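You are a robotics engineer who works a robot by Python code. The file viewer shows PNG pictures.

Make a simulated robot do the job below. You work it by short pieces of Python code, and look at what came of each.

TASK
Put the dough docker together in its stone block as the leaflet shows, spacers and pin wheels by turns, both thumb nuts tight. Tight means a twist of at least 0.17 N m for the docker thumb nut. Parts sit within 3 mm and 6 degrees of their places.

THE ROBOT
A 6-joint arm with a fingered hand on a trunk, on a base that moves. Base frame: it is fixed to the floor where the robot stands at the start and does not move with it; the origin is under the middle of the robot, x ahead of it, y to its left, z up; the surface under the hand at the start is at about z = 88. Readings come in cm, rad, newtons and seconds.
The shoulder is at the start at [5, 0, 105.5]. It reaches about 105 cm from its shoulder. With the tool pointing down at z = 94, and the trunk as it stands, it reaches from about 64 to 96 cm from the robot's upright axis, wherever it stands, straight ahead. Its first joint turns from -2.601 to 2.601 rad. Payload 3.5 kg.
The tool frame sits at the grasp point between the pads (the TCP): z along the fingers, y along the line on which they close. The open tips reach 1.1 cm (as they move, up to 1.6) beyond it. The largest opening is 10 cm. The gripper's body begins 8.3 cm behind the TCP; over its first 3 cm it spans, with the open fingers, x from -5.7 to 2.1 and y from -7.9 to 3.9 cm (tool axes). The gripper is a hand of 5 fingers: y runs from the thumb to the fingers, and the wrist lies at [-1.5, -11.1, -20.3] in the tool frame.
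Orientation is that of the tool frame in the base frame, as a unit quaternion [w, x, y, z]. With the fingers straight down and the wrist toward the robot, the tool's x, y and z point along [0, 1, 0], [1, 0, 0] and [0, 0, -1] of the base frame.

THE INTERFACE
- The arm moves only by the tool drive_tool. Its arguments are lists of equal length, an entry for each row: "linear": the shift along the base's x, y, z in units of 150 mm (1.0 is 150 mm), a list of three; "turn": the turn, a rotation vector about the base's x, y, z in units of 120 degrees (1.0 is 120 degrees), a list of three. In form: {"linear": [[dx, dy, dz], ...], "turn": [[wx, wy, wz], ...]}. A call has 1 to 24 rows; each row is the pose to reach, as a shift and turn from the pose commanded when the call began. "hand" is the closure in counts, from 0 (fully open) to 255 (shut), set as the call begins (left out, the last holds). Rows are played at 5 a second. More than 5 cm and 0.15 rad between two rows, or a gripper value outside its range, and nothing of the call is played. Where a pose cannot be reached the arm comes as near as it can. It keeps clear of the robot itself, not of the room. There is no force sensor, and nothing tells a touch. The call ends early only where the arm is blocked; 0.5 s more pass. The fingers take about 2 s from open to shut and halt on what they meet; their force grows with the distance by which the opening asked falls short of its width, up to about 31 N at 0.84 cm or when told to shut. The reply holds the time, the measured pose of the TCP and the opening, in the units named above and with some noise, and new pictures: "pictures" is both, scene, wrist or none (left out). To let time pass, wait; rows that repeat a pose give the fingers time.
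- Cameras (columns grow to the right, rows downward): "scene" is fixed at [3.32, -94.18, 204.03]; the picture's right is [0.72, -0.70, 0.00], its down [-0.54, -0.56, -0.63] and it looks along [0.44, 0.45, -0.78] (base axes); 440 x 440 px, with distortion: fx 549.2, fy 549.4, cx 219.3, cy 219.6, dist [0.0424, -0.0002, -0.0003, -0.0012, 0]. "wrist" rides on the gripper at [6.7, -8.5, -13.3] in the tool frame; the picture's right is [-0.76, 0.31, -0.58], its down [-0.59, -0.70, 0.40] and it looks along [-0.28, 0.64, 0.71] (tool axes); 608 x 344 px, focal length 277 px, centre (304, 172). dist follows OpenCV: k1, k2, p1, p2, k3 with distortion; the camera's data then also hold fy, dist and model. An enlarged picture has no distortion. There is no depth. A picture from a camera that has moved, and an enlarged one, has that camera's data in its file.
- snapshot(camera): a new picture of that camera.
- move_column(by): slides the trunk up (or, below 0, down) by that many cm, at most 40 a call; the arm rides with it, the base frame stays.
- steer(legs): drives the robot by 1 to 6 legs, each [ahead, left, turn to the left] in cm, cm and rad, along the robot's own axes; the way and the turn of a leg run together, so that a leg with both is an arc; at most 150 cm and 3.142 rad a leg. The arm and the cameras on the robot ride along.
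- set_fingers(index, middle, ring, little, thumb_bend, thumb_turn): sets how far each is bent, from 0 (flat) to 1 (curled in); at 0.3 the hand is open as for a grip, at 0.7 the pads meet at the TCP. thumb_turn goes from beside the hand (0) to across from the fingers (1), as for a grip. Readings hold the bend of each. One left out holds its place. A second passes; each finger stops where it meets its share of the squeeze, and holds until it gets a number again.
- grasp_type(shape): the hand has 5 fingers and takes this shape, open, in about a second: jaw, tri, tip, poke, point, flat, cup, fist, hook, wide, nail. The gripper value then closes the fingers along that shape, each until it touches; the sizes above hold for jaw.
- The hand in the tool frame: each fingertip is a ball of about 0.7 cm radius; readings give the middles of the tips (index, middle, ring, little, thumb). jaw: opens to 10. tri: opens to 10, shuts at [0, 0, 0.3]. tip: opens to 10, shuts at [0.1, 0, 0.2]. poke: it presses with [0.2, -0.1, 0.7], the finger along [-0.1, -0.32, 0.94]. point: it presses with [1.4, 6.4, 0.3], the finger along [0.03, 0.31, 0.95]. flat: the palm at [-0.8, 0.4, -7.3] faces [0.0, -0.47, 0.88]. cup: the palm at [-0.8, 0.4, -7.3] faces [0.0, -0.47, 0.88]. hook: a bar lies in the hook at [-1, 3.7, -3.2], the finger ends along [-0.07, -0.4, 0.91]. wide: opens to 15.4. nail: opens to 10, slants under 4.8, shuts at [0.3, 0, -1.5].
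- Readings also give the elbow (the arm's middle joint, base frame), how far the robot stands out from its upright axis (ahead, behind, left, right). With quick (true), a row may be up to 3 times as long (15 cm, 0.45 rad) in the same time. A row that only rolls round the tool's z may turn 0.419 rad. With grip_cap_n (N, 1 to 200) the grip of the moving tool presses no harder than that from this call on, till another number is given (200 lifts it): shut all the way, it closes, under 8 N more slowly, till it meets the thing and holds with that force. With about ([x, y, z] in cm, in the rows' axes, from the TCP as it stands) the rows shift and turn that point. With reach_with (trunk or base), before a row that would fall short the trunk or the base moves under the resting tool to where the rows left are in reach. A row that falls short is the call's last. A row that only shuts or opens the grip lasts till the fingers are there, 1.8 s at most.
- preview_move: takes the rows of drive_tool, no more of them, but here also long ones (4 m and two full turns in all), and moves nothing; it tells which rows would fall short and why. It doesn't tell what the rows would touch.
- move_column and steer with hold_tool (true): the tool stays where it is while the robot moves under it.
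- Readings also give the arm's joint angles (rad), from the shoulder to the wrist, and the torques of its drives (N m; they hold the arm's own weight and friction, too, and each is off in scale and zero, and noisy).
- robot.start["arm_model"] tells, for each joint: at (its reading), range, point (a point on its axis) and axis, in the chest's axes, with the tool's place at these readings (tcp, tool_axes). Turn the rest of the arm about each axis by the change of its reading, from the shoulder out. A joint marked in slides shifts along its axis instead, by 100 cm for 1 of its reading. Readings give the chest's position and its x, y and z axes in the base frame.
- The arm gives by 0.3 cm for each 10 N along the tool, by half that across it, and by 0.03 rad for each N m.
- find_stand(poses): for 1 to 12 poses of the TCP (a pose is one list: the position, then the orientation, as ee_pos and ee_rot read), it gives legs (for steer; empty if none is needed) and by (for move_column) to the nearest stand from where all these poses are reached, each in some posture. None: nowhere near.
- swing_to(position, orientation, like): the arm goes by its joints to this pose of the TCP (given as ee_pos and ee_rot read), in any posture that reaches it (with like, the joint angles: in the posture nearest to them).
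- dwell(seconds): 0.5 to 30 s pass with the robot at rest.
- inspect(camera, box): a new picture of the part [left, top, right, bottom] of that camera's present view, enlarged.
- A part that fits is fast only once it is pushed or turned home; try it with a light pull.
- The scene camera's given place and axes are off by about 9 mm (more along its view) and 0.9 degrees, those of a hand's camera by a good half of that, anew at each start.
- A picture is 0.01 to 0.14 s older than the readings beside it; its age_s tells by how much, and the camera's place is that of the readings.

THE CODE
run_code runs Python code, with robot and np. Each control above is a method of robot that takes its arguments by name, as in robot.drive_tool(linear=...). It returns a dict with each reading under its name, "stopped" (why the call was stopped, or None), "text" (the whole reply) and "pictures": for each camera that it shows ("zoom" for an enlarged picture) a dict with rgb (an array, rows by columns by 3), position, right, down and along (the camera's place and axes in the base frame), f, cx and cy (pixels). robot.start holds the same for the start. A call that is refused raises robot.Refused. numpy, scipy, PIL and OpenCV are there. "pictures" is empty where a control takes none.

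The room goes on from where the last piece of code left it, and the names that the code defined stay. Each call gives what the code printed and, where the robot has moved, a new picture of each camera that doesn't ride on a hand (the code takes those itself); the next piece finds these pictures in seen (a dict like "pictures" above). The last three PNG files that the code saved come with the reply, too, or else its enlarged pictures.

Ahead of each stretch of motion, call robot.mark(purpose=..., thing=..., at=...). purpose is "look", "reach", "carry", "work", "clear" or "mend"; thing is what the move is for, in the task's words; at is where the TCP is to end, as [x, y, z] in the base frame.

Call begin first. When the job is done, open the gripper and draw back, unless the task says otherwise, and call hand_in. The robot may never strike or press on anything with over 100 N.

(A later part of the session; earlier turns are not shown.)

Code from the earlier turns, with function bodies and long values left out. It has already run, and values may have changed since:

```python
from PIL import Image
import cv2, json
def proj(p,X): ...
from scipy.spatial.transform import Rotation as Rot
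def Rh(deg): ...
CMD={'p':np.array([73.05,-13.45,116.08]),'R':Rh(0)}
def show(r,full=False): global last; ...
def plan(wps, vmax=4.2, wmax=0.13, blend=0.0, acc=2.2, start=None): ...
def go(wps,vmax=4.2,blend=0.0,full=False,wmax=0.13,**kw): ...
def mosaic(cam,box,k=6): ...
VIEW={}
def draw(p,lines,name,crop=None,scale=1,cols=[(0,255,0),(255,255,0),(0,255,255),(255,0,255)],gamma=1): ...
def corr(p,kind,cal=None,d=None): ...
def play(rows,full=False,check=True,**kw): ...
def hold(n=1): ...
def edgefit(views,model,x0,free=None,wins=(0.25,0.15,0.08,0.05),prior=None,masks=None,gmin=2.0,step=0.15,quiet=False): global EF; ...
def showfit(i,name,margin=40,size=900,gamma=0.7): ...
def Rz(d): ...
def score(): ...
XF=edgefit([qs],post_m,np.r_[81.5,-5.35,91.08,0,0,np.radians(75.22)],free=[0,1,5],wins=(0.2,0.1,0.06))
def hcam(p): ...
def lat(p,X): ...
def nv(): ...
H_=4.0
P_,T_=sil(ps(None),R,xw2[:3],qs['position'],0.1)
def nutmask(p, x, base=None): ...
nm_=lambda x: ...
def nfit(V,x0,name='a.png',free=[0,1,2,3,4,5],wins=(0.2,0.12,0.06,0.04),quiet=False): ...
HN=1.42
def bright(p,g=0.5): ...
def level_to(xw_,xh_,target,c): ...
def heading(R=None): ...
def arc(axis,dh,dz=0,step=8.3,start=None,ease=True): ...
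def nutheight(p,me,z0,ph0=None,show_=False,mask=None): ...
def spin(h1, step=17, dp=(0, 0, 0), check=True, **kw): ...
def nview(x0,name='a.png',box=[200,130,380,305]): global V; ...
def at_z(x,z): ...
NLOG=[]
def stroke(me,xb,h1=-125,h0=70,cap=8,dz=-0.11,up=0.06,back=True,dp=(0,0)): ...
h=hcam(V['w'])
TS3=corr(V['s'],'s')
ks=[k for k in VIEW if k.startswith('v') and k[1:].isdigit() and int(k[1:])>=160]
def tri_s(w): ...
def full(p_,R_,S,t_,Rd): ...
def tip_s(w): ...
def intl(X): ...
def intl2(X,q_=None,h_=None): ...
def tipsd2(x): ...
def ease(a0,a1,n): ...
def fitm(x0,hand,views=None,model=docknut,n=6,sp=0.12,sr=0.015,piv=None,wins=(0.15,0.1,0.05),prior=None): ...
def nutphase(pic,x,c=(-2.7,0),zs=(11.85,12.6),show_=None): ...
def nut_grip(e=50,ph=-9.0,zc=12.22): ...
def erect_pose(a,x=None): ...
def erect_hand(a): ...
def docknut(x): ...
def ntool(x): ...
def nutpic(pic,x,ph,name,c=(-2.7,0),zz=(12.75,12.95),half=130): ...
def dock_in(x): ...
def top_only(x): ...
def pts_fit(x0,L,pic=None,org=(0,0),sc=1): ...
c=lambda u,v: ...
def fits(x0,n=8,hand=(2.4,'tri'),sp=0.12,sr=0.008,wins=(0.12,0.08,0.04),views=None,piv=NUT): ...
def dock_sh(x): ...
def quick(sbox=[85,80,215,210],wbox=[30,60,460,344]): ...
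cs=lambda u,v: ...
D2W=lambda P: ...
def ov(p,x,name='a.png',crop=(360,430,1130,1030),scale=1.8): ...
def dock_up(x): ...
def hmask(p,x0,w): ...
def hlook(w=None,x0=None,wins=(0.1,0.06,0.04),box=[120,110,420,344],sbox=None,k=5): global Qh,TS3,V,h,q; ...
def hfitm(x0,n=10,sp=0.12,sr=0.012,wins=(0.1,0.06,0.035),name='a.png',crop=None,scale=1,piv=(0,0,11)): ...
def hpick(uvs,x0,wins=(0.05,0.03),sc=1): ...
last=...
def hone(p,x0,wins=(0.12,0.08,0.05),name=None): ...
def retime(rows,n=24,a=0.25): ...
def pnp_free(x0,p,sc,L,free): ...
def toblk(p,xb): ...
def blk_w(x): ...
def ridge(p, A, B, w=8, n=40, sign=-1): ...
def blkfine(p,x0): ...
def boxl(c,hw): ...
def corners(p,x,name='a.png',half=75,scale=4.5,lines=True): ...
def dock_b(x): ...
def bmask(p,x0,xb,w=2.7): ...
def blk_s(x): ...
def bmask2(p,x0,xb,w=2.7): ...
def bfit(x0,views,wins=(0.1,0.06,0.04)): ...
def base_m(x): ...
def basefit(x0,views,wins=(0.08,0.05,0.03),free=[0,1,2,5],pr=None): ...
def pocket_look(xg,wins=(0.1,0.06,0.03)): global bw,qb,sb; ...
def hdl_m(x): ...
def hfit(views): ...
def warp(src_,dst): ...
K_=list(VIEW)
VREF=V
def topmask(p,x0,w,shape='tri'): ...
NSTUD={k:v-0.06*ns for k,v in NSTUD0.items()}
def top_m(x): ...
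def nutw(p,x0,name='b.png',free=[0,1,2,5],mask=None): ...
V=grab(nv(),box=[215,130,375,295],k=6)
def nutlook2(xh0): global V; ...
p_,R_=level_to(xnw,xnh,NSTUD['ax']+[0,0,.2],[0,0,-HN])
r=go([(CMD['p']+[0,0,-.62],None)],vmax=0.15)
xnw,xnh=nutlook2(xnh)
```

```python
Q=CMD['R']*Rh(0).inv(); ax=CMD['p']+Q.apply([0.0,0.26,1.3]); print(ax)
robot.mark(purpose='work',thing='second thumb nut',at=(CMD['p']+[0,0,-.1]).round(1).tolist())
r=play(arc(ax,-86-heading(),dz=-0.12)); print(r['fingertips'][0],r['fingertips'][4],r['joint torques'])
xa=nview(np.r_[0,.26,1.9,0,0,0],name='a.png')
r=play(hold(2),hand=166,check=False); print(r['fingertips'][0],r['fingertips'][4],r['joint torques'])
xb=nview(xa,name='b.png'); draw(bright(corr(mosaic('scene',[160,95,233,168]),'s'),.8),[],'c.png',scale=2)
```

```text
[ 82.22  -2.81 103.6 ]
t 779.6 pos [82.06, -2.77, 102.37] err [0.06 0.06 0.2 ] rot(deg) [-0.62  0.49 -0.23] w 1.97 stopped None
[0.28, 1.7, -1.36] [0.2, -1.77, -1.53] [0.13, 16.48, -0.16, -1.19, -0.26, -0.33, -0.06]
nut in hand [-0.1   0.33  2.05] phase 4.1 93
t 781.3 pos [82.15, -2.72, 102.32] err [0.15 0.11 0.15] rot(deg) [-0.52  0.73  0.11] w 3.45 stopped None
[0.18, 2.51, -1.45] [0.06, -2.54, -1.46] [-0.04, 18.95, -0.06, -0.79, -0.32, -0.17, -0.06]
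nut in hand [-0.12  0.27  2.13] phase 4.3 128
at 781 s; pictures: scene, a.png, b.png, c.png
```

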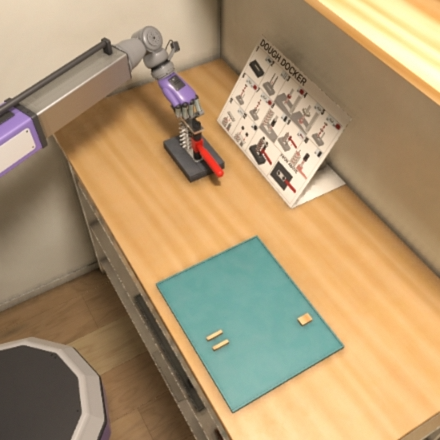

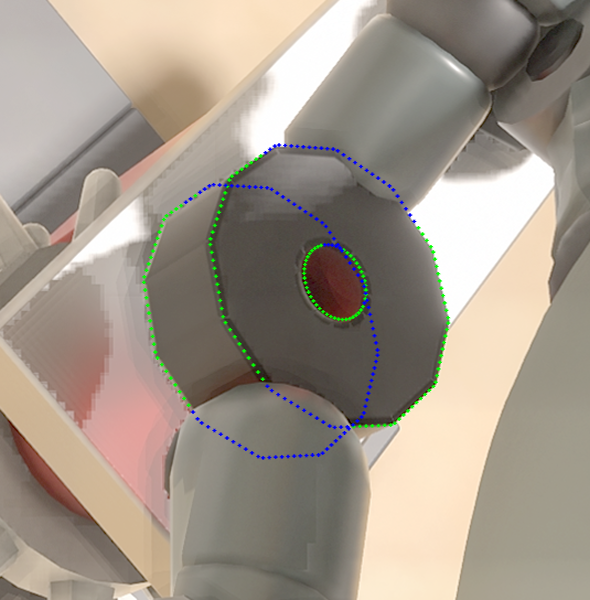

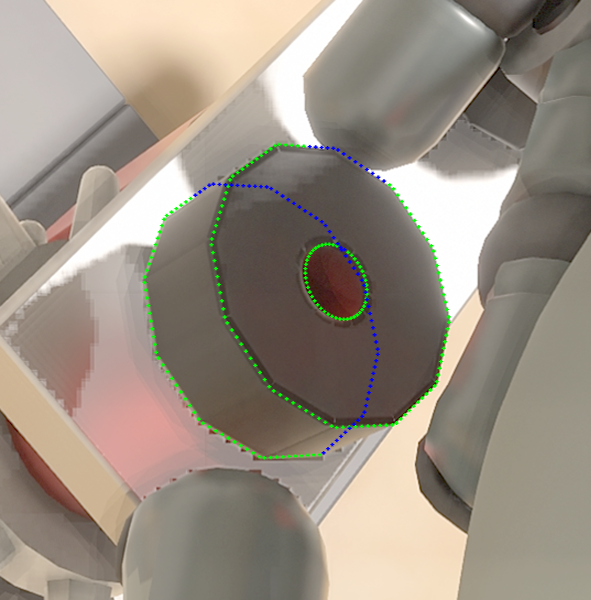

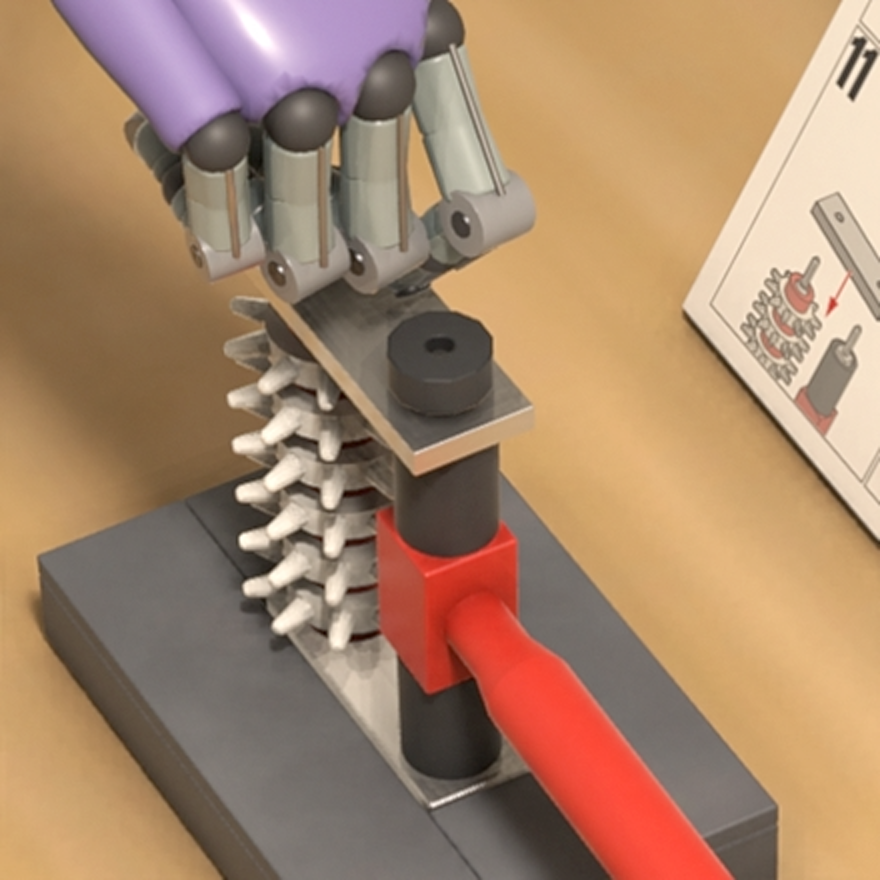

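```python
AX=np.array([82.2,-2.74]); H0=68.3
robot.mark(purpose='reach',thing='second thumb nut',at=[82.2,-2.74,104.2])
rows=plan([(CMD['p']+[0,0,2.0],None),(np.r_[AX,106.0],Rh(-72))],vmax=1.6,blend=0.5); r=play(rows)
r=spin(H0,step=23)
r=robot.grasp_type(shape='tri'); show(r)
for z in(104.2,103.8):
    print(z,[min(full(np.r_[AX,z],Rh(h_),tri_s(3.4),XF[:3],Rz(75.2))[k] for h_ in range(-115,71,5)) for k in('nut','top','leaf','hdl')])
r=go([(np.r_[AX,104.25],None)],vmax=1.0,hand=172); r=play(hold(2),check=False); print(r['fingertips'],r['joint torques'])
xb=nview(np.r_[-0.1,0.1,0.1,0,0,0],name='a.png'); print(at_z(xb,0.0))
xs=nutheight(corr(mosaic('scene',[160,95,233,168]),'s'),'ax',104.2)
```

```text
t 782.6 pos [82.4, -2.74, 106.1] err [0.2 0.  0.1] rot(deg) [-0.45  0.63  0.06] w 3.45 stopped None
t 784.9 pos [82.3, -2.87, 105.97] err [ 0.1  -0.13 -0.03] rot(deg) [-0.13 -0.67 -0.31] w 3.45 stopped None
t 785.8 pos [82.31, -2.86, 105.96] err [ 0.11 -0.12 -0.04] rot(deg) [-0.11 -0.56 -0.31] w 9.79 stopped None
104.2 [0.85, 0.72, 17.29, 8.58]
103.8 [0.7, 0.32, 17.09, 8.31]
t 786.7 pos [82.0, -3.05, 104.74] err [-0.2  -0.31  0.49] rot(deg) [-0.9  -0.41 -0.31] w 6.47 stopped None
t 787.9 pos [82.21, -2.58, 104.25] err [0.01 0.16 0.  ] rot(deg) [-0.2  -0.43 -0.09] w 3.4 stopped None
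[[0.93, 2.12, 0.43], [-0.91, 1.94, 0.3], [-2.42, -1.78, -4.52], [-3.1, -1.63, -5.51], [0.06, -2.5, 0.21]] [-0.24, 19.0, -0.29, -0.34, 1.39, 0.01, -0.15]
nut in hand [-0.14 -0.03  0.32] phase -0.5 157
[ 0.07 -0.19  0.  ]
nut top - stud top 0.772 lateral -0.040 phase 10.9 score 70
at 788 s; pictures: scene, a.png, c.png
```

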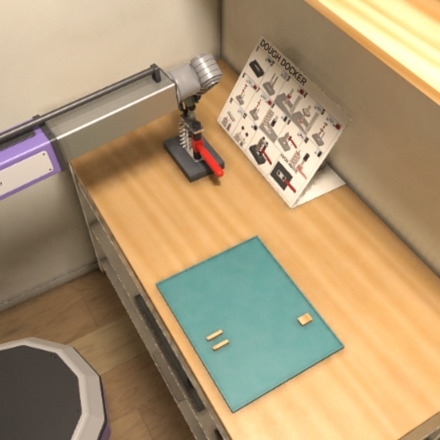

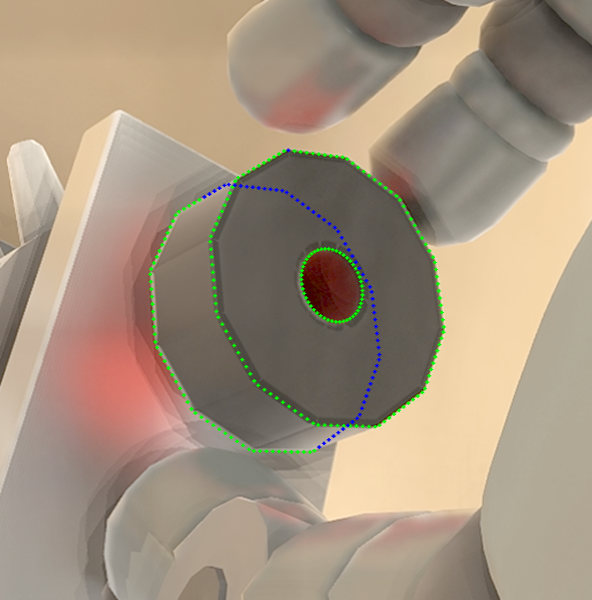

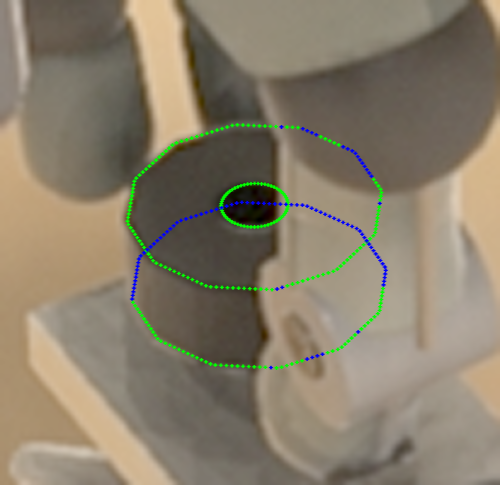

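```python
r=robot.dwell(seconds=0.5); show(r); print(r['fingertips'],r['joint torques'])
hlook(box=[100,110,420,344],k=5,sbox=[160,95,233,168]); A=warp(corr(VREF['s'],'s'),TS3); B=TS3['rgb']
Image.fromarray(cv2.resize(np.hstack([B,np.clip(np.abs(A.astype(int)-B)*2,0,255).astype(np.uint8)]),None,fx=1.7,fy=1.7,interpolation=cv2.INTER_CUBIC)).save('b.png'); draw(h,[],'a.png',scale=.7)
```

```text
t 788.4 pos [82.19, -2.63, 104.29] err [-0.01  0.11  0.04] rot(deg) [ 0.12 -0.61 -0.2 ] w 3.31 stopped None
[[0.88, 2.25, 0.44], [-0.88, 2.23, 0.37], [-2.41, -1.6, -4.22], [-3.27, -1.63, -5.05], [0.05, -2.45, 0.25]] [0.24, 19.35, -0.08, -0.88, 1.32, -0.07, -0.09]
at 788 s; pictures: scene, b.png, a.png
```

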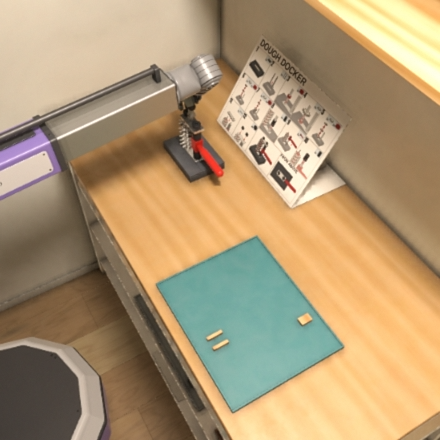

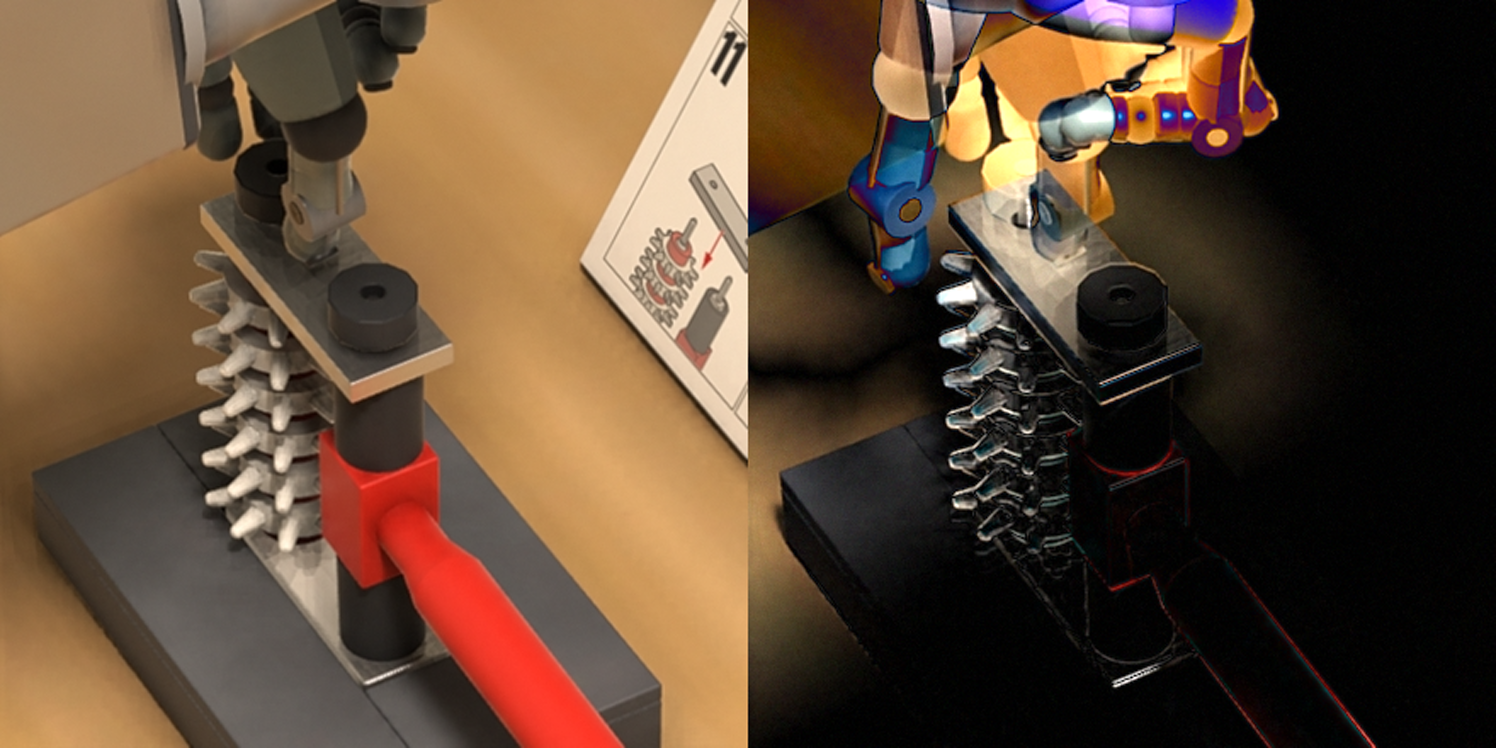

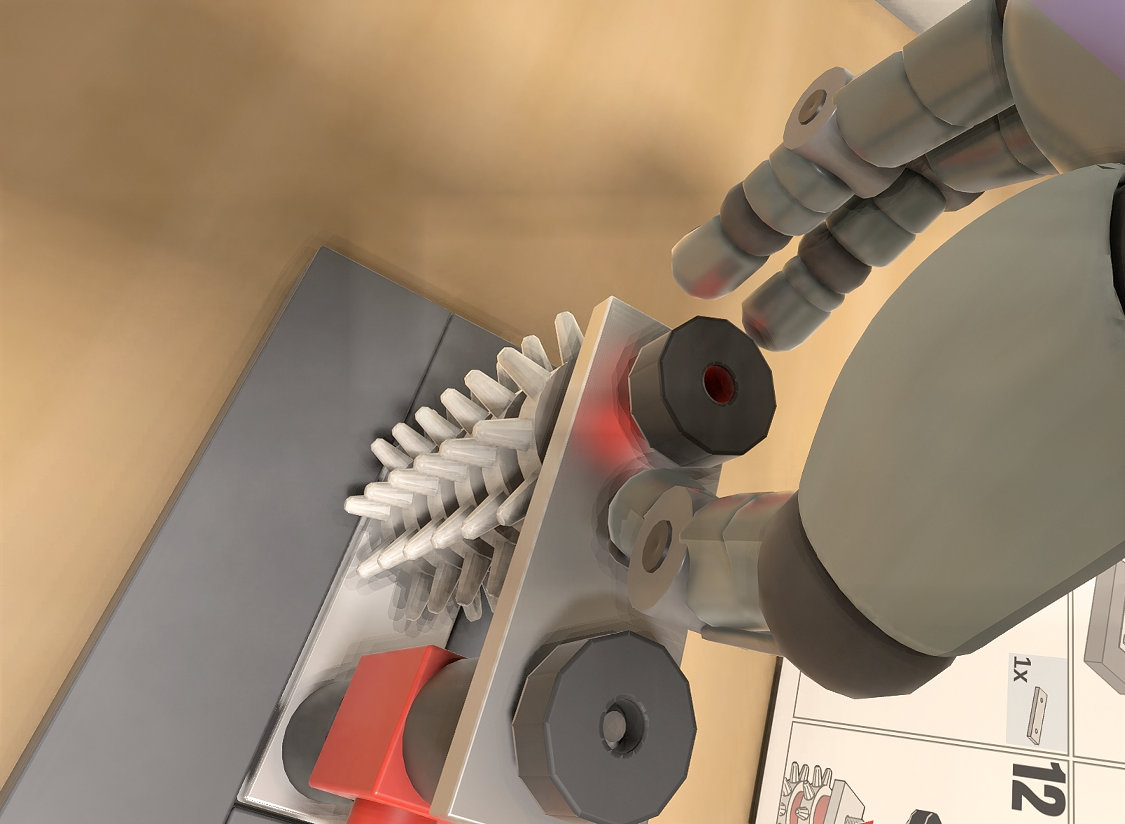

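```python
NSTUD={k:v+Rz(75.2).apply([-.08,0,0]) for k,v in NSTUD.items()}
robot.mark(purpose='work',thing='second thumb nut',at=[82.28,-2.8,103.8])
CMD_=CMD['p']+[.09,-.06,-.05]
r=play([(CMD_,CMD['R'])],check=False)
xb,xs=stroke('ax',xb,h1=H0-180,h0=H0)
```

```text
t 788.9 pos [82.34, -2.88, 104.27] err [ 0.05 -0.08  0.07] rot(deg) [ 0.12 -0.61 -0.2 ] w 3.33 stopped None
t 790.5 pos [82.33, -2.85, 104.27] err [ 0.04 -0.05  0.07] rot(deg) [ 0.12 -0.61 -0.2 ] w 1.86 stopped None
t 793.3 pos [82.35, -2.74, 104.17] err [0.06 0.06 0.08] rot(deg) [0.18 0.32 0.14] w 1.64 stopped None
[[0.82, 1.56, 0.32], [-0.95, 1.31, 0.37]] [0.0, -1.73, 0.3] [0.52, 19.05, -0.2, -0.7, 1.16, -0.16, -0.18] [1.37, 19.37, -0.17, -0.59, -0.44, -0.51, -0.01]
nut in hand [-0.11  0.09  0.2 ] phase 2.2 114
slip mod 30: 2.7
t 795.1 pos [82.36, -2.78, 104.14] err [0.07 0.02 0.05] rot(deg) [0.13 0.68 0.14] w 2.96 stopped None
t 797.4 pos [82.37, -2.75, 104.26] err [0.08 0.05 0.11] rot(deg) [ 0.19 -0.85 -0.2 ] w 2.96 stopped None
nut in hand [-0.1   0.07  0.19] phase 2.5 177
[-0.   -0.    0.05]
nut top - stud top 0.758 lateral 0.013 phase 3.3 score 82
at 797 s; pictures: scene, a.png, b.png, c.png
```

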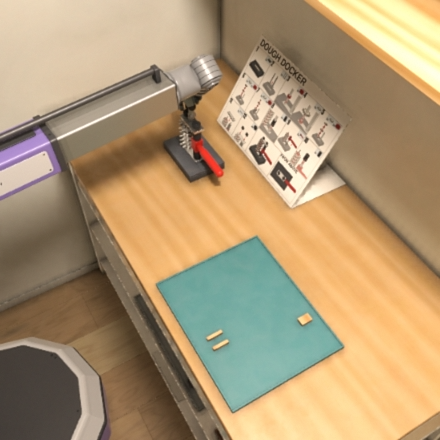

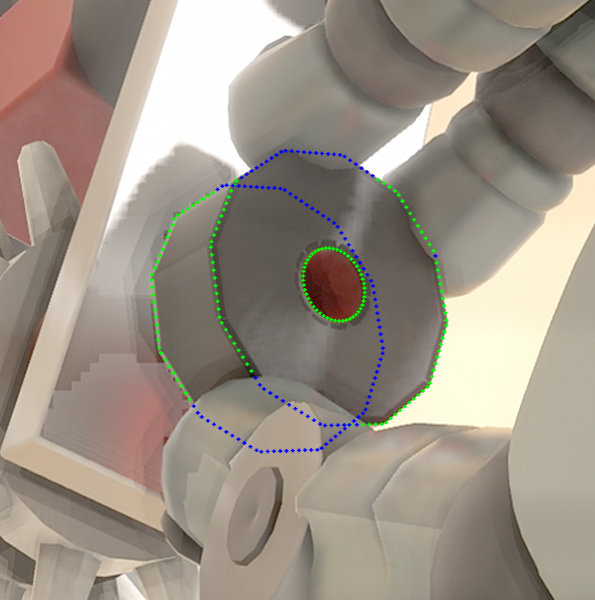

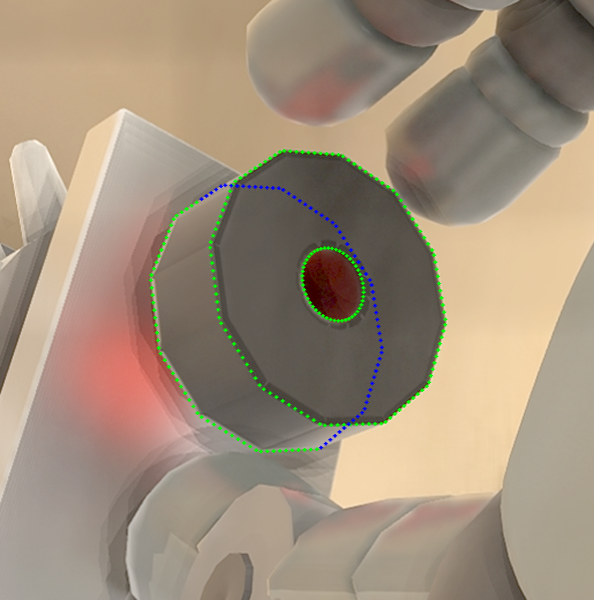

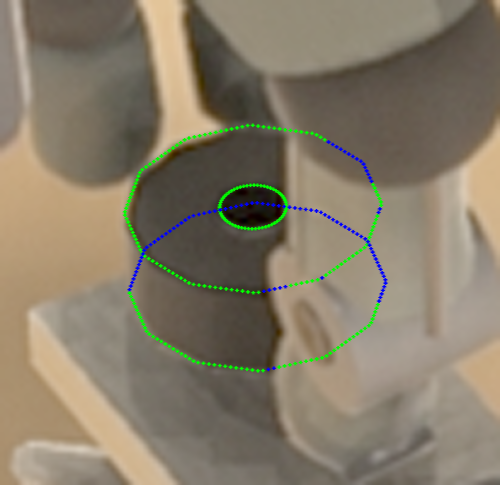

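```python
def gap(ph2=None,name='c.png'):
    p=bright(corr(mosaic('scene',[160,95,233,168]),'s')); S=NSTUD['sq']; x0=np.r_[S[:2],S[2]+.3,0,0,np.radians(13)]
    a=edgefit([p],nm_,x0,free=[0,1,5],wins=(0.2,0.1,0.06,0.04),step=0.05,gmin=0.8,masks=[nutmask(p,x0)],quiet=True); i1=showfit(0,None,size=400,margin=25,gamma=1)
    c=a[:3]+Rz(75.4).apply([5.4,0,0]); ns,ds=lat(p,c); best=None
    for dz in(0.0,.2,.4):
      for ph in((0,10,20) if ph2 is None else (ph2,)):
        x0=np.r_[c[:2],c[2]+dz,0,0,np.radians(ph)]; R0=Rot.from_rotvec(x0[3:]); base=lambda uv,P:R0.apply(P)@ns>-0.05
        x=edgefit([p],nm_,x0,free=[0,1,2],prior=lambda y:np.array([((y[:3]-c)@ds)/0.005]*12),wins=(0.15,0.08,0.04),step=0.05,gmin=0.8,masks=[nutmask(p,x0,base)],quiet=True); s=score()
        if best is None or s>best[0]: best=(s,x,showfit(0,None,size=400,margin=25,gamma=1))
    s,x,i2=best; H=max(i1.shape[0],i2.shape[0]); Image.fromarray(np.hstack([np.pad(i,((0,H-i.shape[0]),(0,0),(0,0))) for i in(i1,i2)])).save(name)
    print('nut1',a[:2].round(2),'phase %.1f'%(np.degrees(a[5])%30),' nut2 above nut1 %.3f lateral %.3f'%(x[2]-a[2],(x[:3]-c)@ns),s); return x[2]-a[2]
def stroke2(xb,dh=180,cap=8,dz=-0.11,up=0.06,back=True,dp=(0,0)):
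    h0=heading(); r=play(hold(1),hand=255,grip_cap_n=cap,check=False); tq0=r['joint torques']
    r=spin(h0-dh,dp=(0,0,dz)); tq=r['joint torques']; f=r['fingertips']; print(f[:2],f[4],tq0,tq)
    x=nview(xb,name='a.png'); slip=(np.degrees(x[5]-xb[5])+15)%30-15; print('slip mod 30: %.1f'%slip); NLOG.append(('ax',tq0,tq,f,slip))
    if not back or abs(f[4][0])>0.25 or abs(f[0][0]-0.88)>0.25: print('holding'); return x,None
    r=play(hold(1),hand=172,check=False)
    wp=(np.degrees(x[5])+h0-dh)%30; h1=60+wp if wp<14 else 30+wp; r=spin(h1,step=23,dp=(*dp,up))
    xb=nview(np.r_[-0.12,0.08,0.22,0,0,0],name='b.png'); print('heading %.1f'%h1,at_z(xb,0.05))
    return xb,gap((np.degrees(xb[5])+h1)%30)
print(gap((np.degrees(xb[5])+heading())%30))
xb,g=stroke2(xb)
```

```text
nut1 [80.79 -7.92] phase 10.5  nut2 above nut1 0.379 lateral -0.074 56
0.379089314321547
t 798.6 pos [82.41, -2.73, 104.22] err [0.12 0.07 0.07] rot(deg) [ 0.23 -0.63 -0.31] w 1.61 stopped None
t 801.4 pos [82.37, -2.77, 104.1] err [0.08 0.03 0.06] rot(deg) [ 0.09  0.45 -0.2 ] w 1.82 stopped None
[[0.91, 1.41, 0.24], [-0.88, 1.4, 0.29]] [0.02, -1.77, 0.29] [0.81, 18.61, -0.27, -0.54, 1.16, -0.08, -0.08] [-0.28, 19.3, 0.2, -0.72, -0.22, -0.38, -0.04]
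nut in hand [-0.16  0.08  0.24] phase 4.5 106
slip mod 30: 2.0
t 803.2 pos [82.39, -2.74, 104.07] err [0.1  0.06 0.03] rot(deg) [ 0.26  0.77 -0.2 ] w 3.24 stopped None
t 805.7 pos [82.32, -2.96, 104.2] err [ 0.03 -0.16  0.1 ] rot(deg) [-0.23 -0.78  0.22] w 3.25 stopped None
nut in hand [-0.04  0.13  0.16] phase 0.4 175
heading 72.8 [0.03 0.08 0.05]
nut1 [80.75 -7.93] phase 12.3  nut2 above nut1 0.348 lateral -0.109 64
at 806 s; pictures: scene, a.png, b.png, c.png
```

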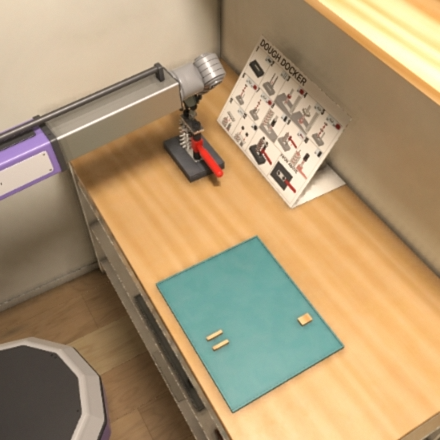

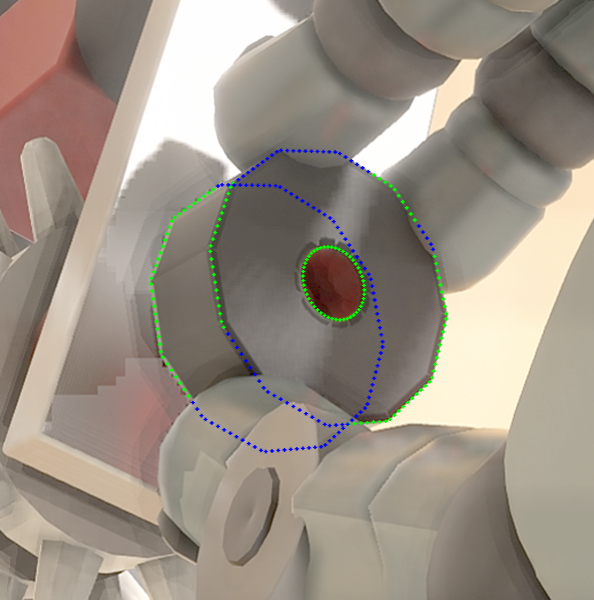

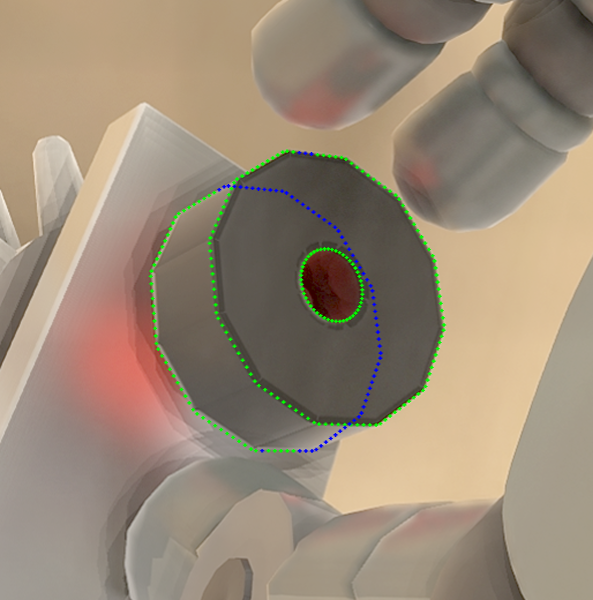

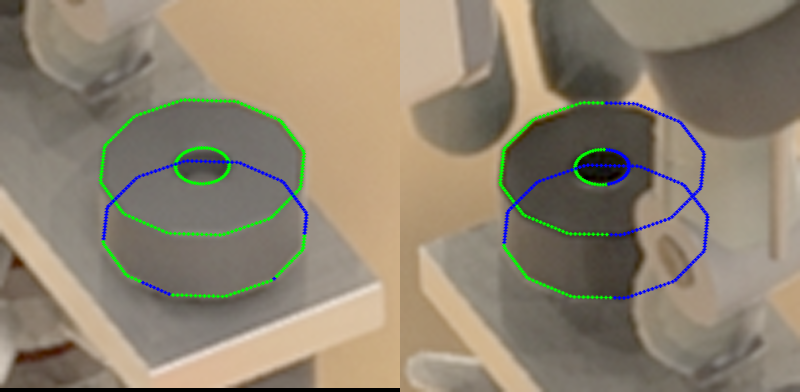

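```python
xb,g=stroke2(xb)
if g is not None: xb,g=stroke2(xb)
def hole(Vv,x,size=260):
    hh=bright(hcam(Vv['w']),.5); u=proj(hh,x[:3]); return draw(hh,[],None,crop=(u[0]-52,u[1]-52,u[0]-52+104,u[1]-52+104),scale=size/104)[:size,:size]
ks=[k for k in K_[K_.index('v131'):K_.index('v131')+22] if abs(heading(VIEW[k]['cmd'][1])-70)<8]; print([(k,VIEW[k]['r']['clock'],VIEW[k]['cmd'][0][2].round(2)) for k in ks])
H_=[]
for k in ks:
    V2=dict(VIEW[k]); V2['w']=bright(V2['w']); best=None
    for ph in(0,10,-10):
        x=nfit(V2,np.r_[-.12,.08,.25,0,0,np.radians(ph)],name=None,free=[0,1,2,5],quiet=True); s=score()
        if best is None or s>best[0]: best=(s,x)
    H_.append(np.pad(hole(VIEW[k],best[1]),((0,260),(0,260),(0,0)))[:260,:260])
HREF=H_; pad=lambda a:np.pad(a,((0,260),(0,260),(0,0)))[:260,:260]
T_=H_+[pad(hole(V,xb))]; T_+= [T_[0]*0]*(-len(T_)%5); Image.fromarray(np.vstack([np.hstack(T_[i:i+5]) for i in range(0,len(T_),5)])).save('a.png')
```

```text
t 808.0 pos [82.37, -2.8, 104.19] err [0.08 0.   0.09] rot(deg) [-0.1  -0.68  0.11] w 1.84 stopped None
t 811.0 pos [82.43, -2.63, 104.25] err [0.14 0.17 0.26] rot(deg) [-0.01  0.7  -0.13] w 1.81 stopped None
[[0.8, 1.5, 0.4], [-0.88, 1.47, 0.41]] [0.03, -1.68, 0.26] [-0.15, 20.86, -0.49, -0.3, 1.76, -0.1, -0.04] [0.59, 17.91, 0.02, -0.44, -0.55, -0.49, -0.03]
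nut in hand [-0.03  0.07  0.13] phase 1.7 108
slip mod 30: 1.3
t 813.1 pos [82.45, -2.8, 104.07] err [0.16 0.   0.08] rot(deg) [ 0.01  0.81 -0.13] w 3.33 stopped None
t 815.1 pos [82.49, -2.83, 104.25] err [ 0.2  -0.03  0.2 ] rot(deg) [-0.57 -0.76 -0.18] w 3.33 stopped None
nut in hand [-0.11  0.16  0.21] phase -0.2 164
heading 44.5 [-0.    0.08  0.05]
nut1 [80.76 -7.88] phase 11.4  nut2 above nut1 0.637 lateral 0.034 25
t 816.7 pos [82.46, -2.8, 104.23] err [0.17 0.   0.18] rot(deg) [-0.22 -0.53  0.22] w 1.78 stopped None
Traceback (most recent call last):
  File "code424", line 2, in <module>
    if g is not None: xb,g=stroke2(xb)
                           ~~~~~~~^^^^
  File "code423", line 14, in stroke2
    r=spin(h0-dh,dp=(0,0,dz)); tq=r['joint torques']; f=r['fingertips']; print(f[:2],f[4],tq0,tq)
  File "code190", line 11, in spin
    if 'fall short' in t: raise RuntimeError(t)
                          ^^^^^^^^^^^^^^^^^^^^^
RuntimeError: would fall short: row 11, 12 (row 11: joint 3 at its end (1 is at the shoulder); short by 0.2 cm and 0.157 rad; no clear posture reaches the last pose from here; it does with the base 14.1 cm ahead and 14.1 to the left; it does with the tool turned by [0.0, -0.524, 0.0] rad about the base axes; with reach_with the robot looks for a place from which the rows are in reach)
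fingertips at the last pose, as now bent (base frame): [[81.9, -4.5, 103.6], [80.8, -3.3, 103.6], [82.1, 0.1, 108.6], [81.4, 0.7, 109.5], [83.6, -1.6, 103.7]]
at 817 s; pictures: scene, a.png, b.png, c.png
```

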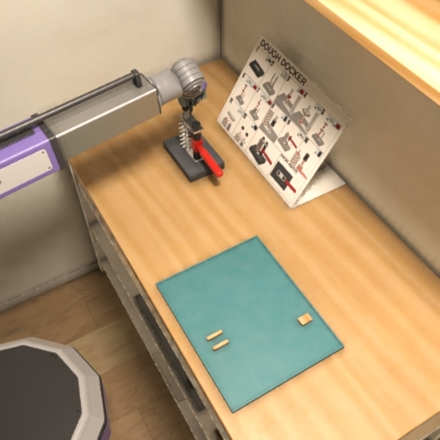

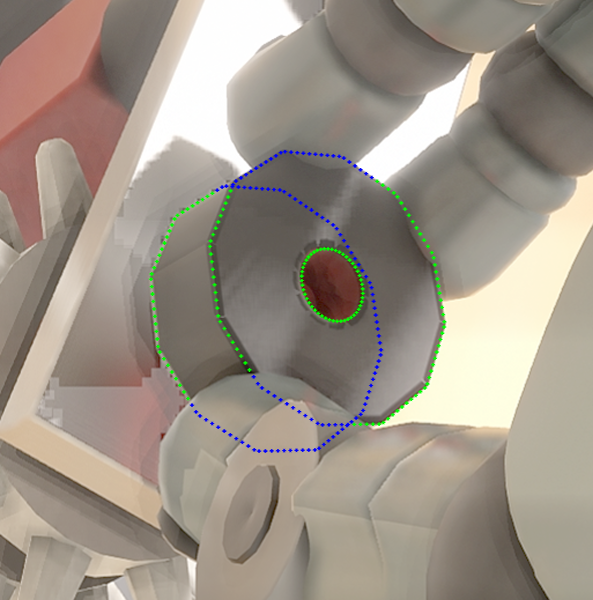

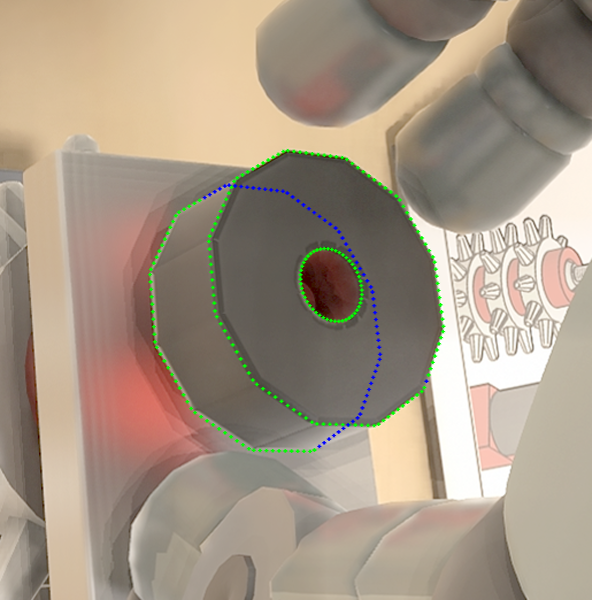

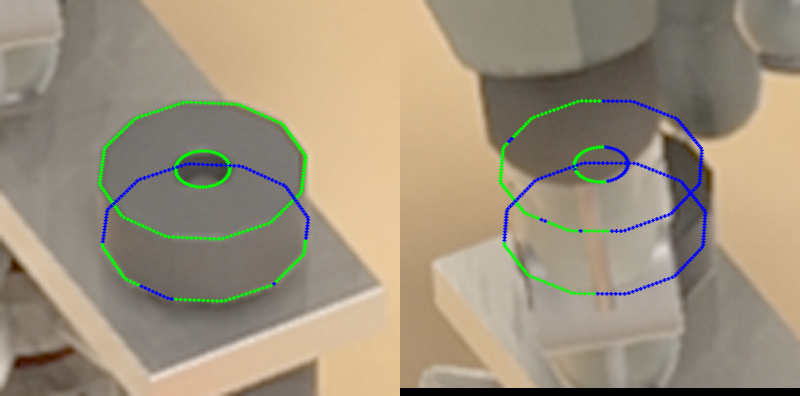

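```python
TOT=[534.]
def stroke2(xb,h1=-116,cap=8,dz=-0.11,up=0.06,back=True,dp=(0,0),close=True):
    h0=heading()
    if close: r=play(hold(1),hand=255,grip_cap_n=cap,check=False)
    tq0=last['joint torques']; r=spin(h1,dp=(0,0,dz)); tq=r['joint torques']; f=r['fingertips']; print(f[:2],f[4],tq0,tq)
    x=nview(xb,name='a.png'); slip=(np.degrees(x[5]-xb[5])+15)%30-15; TOT.append(h0-h1-slip); print('slip mod 30: %.1f total %.0f'%(slip,sum(TOT))); NLOG.append(('ax',tq0,tq,f,slip))
    if not back or abs(f[4][0])>0.25 or abs(f[0][0]-0.88)>0.25: print('holding'); return x,None
    r=play(hold(1),hand=172,check=False)
    wp=(np.degrees(x[5])+h1)%30; h2=60+wp if wp<16.5 else min(72,30+wp) if wp>24 else 72; r=spin(h2,step=23,dp=(*dp,up))
    xb=nview(np.r_[-0.12,0.08,0.22,0,0,0],name='b.png'); print('heading %.1f'%h2,at_z(xb,0.05))
    return xb,gap((np.degrees(xb[5])+h2)%30)
xb,g=stroke2(xb,h1=-112,close=False,dz=-.14)
def hole(Vv,x,size=260):
    hh=bright(hcam(Vv['w']),.5); u=proj(hh,x[:3]); return draw(hh,[],None,crop=(u[0]-52,u[1]-52,u[0]-52+104,u[1]-52+104),scale=size/104)[:size,:size]
pad=lambda a:np.pad(a,((0,260),(0,260),(0,0)))[:260,:260]
ks=[k for k in K_[K_.index('v131'):K_.index('v131')+22] if abs(heading(VIEW[k]['cmd'][1])-70)<8]; print([(k,VIEW[k]['r']['clock'],VIEW[k]['cmd'][0][2].round(2)) for k in ks])
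HREF=[]
for k in ks:
    V2=dict(VIEW[k]); V2['w']=bright(V2['w']); best=None
    for ph in(0,10,-10):
        x=nfit(V2,np.r_[-.12,.08,.25,0,0,np.radians(ph)],name=None,free=[0,1,2,5],quiet=True); s=score()
        if best is None or s>best[0]: best=(s,x)
    HREF.append(pad(hole(VIEW[k],best[1])))
def holes(x):
    T_=HREF+[pad(hole(V,x))]; T_+= [T_[0]*0]*(-len(T_)%5); Image.fromarray(np.vstack([np.hstack(T_[i:i+5]) for i in range(0,len(T_),5)])).save('a.png')
holes(xb)
```

```text
t 819.3 pos [82.31, -2.81, 104.02] err [ 0.02 -0.01  0.11] rot(deg) [-0.21  0.74 -0.26] w 1.66 stopped None
[[0.98, 1.51, 0.36], [-0.88, 1.42, 0.42]] [0.01, -1.66, 0.35] [-0.11, 18.96, -0.24, -0.03, 1.26, 0.04, -0.07] [1.65, 18.13, -0.5, -0.04, -0.27, -0.44, -0.04]
nut in hand [-0.14  0.09  0.28] phase 1.8 105
slip mod 30: 2.1 total 688
t 821.1 pos [82.34, -2.69, 103.94] err [0.05 0.11 0.03] rot(deg) [ 0.15  0.79 -0.15] w 3.13 stopped None
t 823.6 pos [82.25, -2.88, 103.97] err [-0.04 -0.08 -0.  ] rot(deg) [-0.14 -0.79  0.14] w 3.14 stopped None
nut in hand [-0.05  0.05  0.38] phase -0.7 153
heading 69.8 [ 0.18 -0.11  0.05]
nut1 [80.76 -7.9 ] phase 11.7  nut2 above nut1 0.267 lateral -0.105 56
[('v131', 448.6, np.float64(104.16)), ('v133', 457.6, np.float64(104.11)), ('v135', 466.6, np.float64(104.06)), ('v137', 475.0, np.float64(104.01)), ('v139', 485.5, np.float64(103.96)), ('v141', 494.0, np.float64(103.91)), ('v143', 502.5, np.float64(103.86))]
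at 824 s; pictures: scene, b.png, c.png, a.png
```

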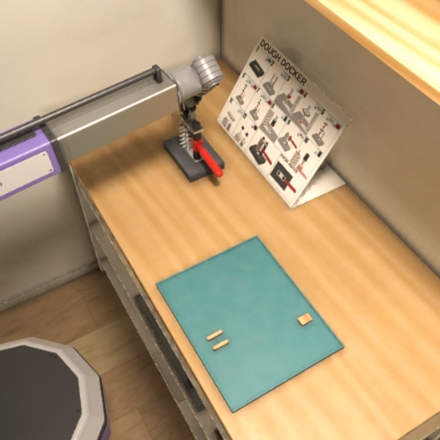

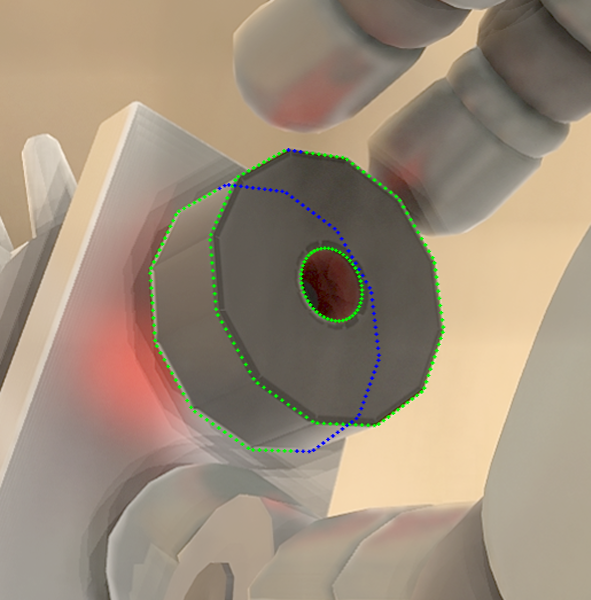

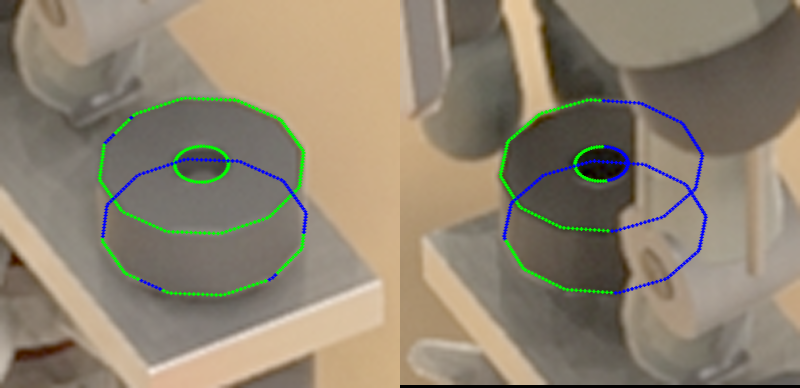

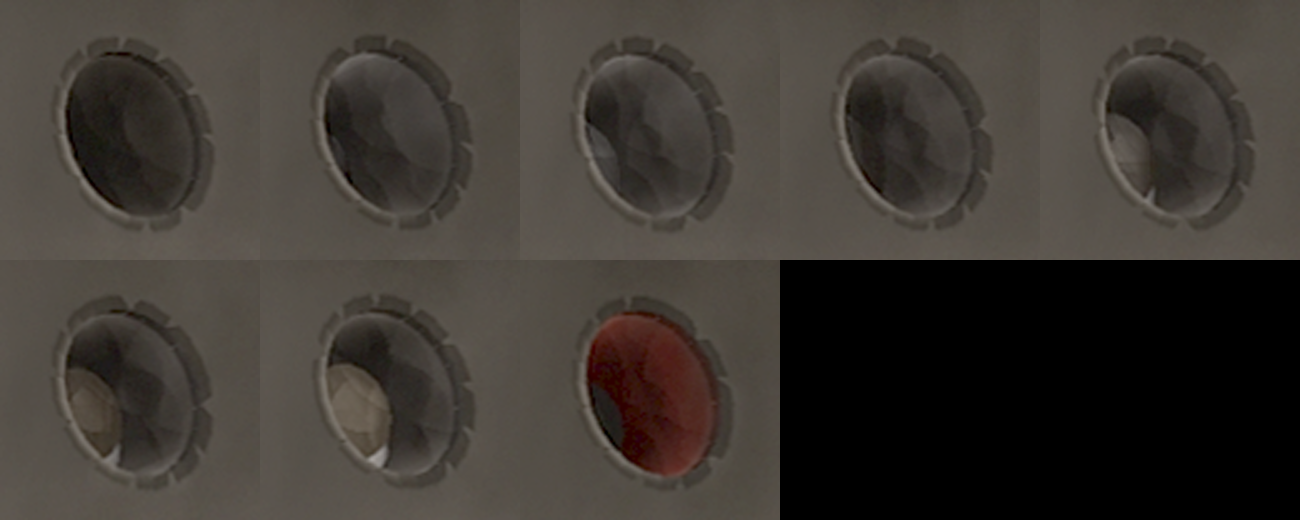

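```python
xb,g=stroke2(xb,h1=-114,dz=-.08,up=.05)
if g is not None: xb,g=stroke2(xb,h1=-114,dz=-.10,up=.05)
ks=K_[K_.index('v143')+1:K_.index('v143')+9]; print([(k,VIEW[k]['r']['clock'],VIEW[k]['cmd'][0].round(2).tolist(),round(heading(VIEW[k]['cmd'][1]),1)) for k in ks])
H2=[]
for k in ks[:7]:
    V2=dict(VIEW[k]); V2['w']=bright(V2['w']); best=None
    try:
      for ph in(0,10,-10):
        x=nfit(V2,np.r_[-.12,.08,.25,0,0,np.radians(ph)],name=None,free=[0,1,2,5],quiet=True); s=score()
        if best is None or s>best[0]: best=(s,x)
      H2.append(pad(hole(VIEW[k],best[1]))); print(k,best[0],best[1][:3].round(2),np.degrees(best[1][5]).round(1))
    except Exception as e: print(k,e)
HR0=HREF; HREF=HR0[4:]+H2[:6]; holes(xb)
```

```text
t 824.8 pos [82.46, -2.79, 103.88] err [ 0.17  0.01 -0.09] rot(deg) [-0.1  -0.56  0.03] w 1.83 stopped None
t 827.7 pos [82.4, -2.66, 103.83] err [ 0.11  0.14 -0.06] rot(deg) [0.03 0.7  0.1 ] w 1.59 stopped None
[[0.92, 1.61, 0.39], [-0.95, 1.48, 0.49]] [-0.04, -1.71, 0.26] [0.5, 19.77, -0.07, -0.88, 1.36, -0.14, -0.1] [1.41, 20.51, -0.55, -1.31, -0.56, -0.5, -0.11]
nut in hand [-0.1   0.13  0.34] phase 2.7 110
slip mod 30: 3.3 total 869
t 829.5 pos [82.41, -2.79, 103.86] err [ 0.12  0.01 -0.03] rot(deg) [0.17 0.78 0.1 ] w 3.11 stopped None
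t 832.1 pos [82.41, -2.82, 104.05] err [ 0.12 -0.02  0.11] rot(deg) [-0.28 -0.88  0.01] w 3.11 stopped None
nut in hand [-0.1   0.11  0.25] phase -1.3 168
heading 68.7 [0.04 0.01 0.05]
nut1 [80.74 -7.94] phase 11.7  nut2 above nut1 0.206 lateral -0.102 55
t 833.2 pos [82.44, -2.87, 104.0] err [ 0.15 -0.07  0.06] rot(deg) [-0.01 -0.7  -0.24] w 1.67 stopped None
t 836.1 pos [82.37, -2.7, 103.88] err [0.08 0.1  0.04] rot(deg) [ 0.32  0.4  -0.01] w 1.58 stopped None
[[0.78, 1.51, 0.34], [-0.94, 1.44, 0.4]] [-0.03, -1.6, 0.32] [-0.29, 19.57, -0.51, 0.34, 1.42, -0.12, -0.07] [1.13, 19.88, -0.05, -0.67, -0.28, -0.63, -0.11]
nut in hand [-0.13  0.05  0.27] phase 2.8 108
slip mod 30: 4.1 total 1047
t 837.9 pos [82.37, -2.74, 103.86] err [0.08 0.06 0.02] rot(deg) [0.26 0.65 0.1 ] w 3.02 stopped None
t 840.4 pos [82.44, -2.69, 104.08] err [0.15 0.11 0.19] rot(deg) [-0.37 -0.75 -0.23] w 3.01 stopped None
nut in hand [-0.21  0.07  0.25] phase 0.1 166
heading 68.8 [-0.07 -0.03  0.05]
nut1 [80.74 -7.94] phase 12.5  nut2 above nut1 0.166 lateral -0.102 47
[('v144', 507.2, [80.81, -7.94, 103.75], np.float64(-125.0)), ('v145', 509.0, [80.81, -7.94, 103.75], np.float64(-125.0)), ('v146', 511.1, [80.81, -7.92, 103.78], np.float64(12.0)), ('v147', 512.7, [80.86, -7.91, 103.7], np.float64(12.0)), ('v148', 513.6, [80.86, -7.91, 103.58], np.float64(2.0)), ('v149', 515.6, [80.86, -7.91, 103.53], np.float64(-10.0)), ('v150', 518.0, [80.85, -8.06, 103.48], np.float64(-20.0)), ('v151', 520.3, [80.86, -8.12, 103.45], np.float64(-34.0))]
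v144 55 [-0.01 -0.03  0.04] -6.4
v145 140 [-0.23  0.06  0.29] 17.1
v146 146 [-0.12  0.11  0.34] 0.1
v147 103 [-0.27  0.19  0.39] 0.3
v148 91 [-0.24  0.15  0.42] 9.5
v149 105 [-0.26  0.23  0.39] -10.6
v150 94 [-0.22  0.28  0.37] -8.8
at 840 s; pictures: scene, b.png, c.png, a.png
```

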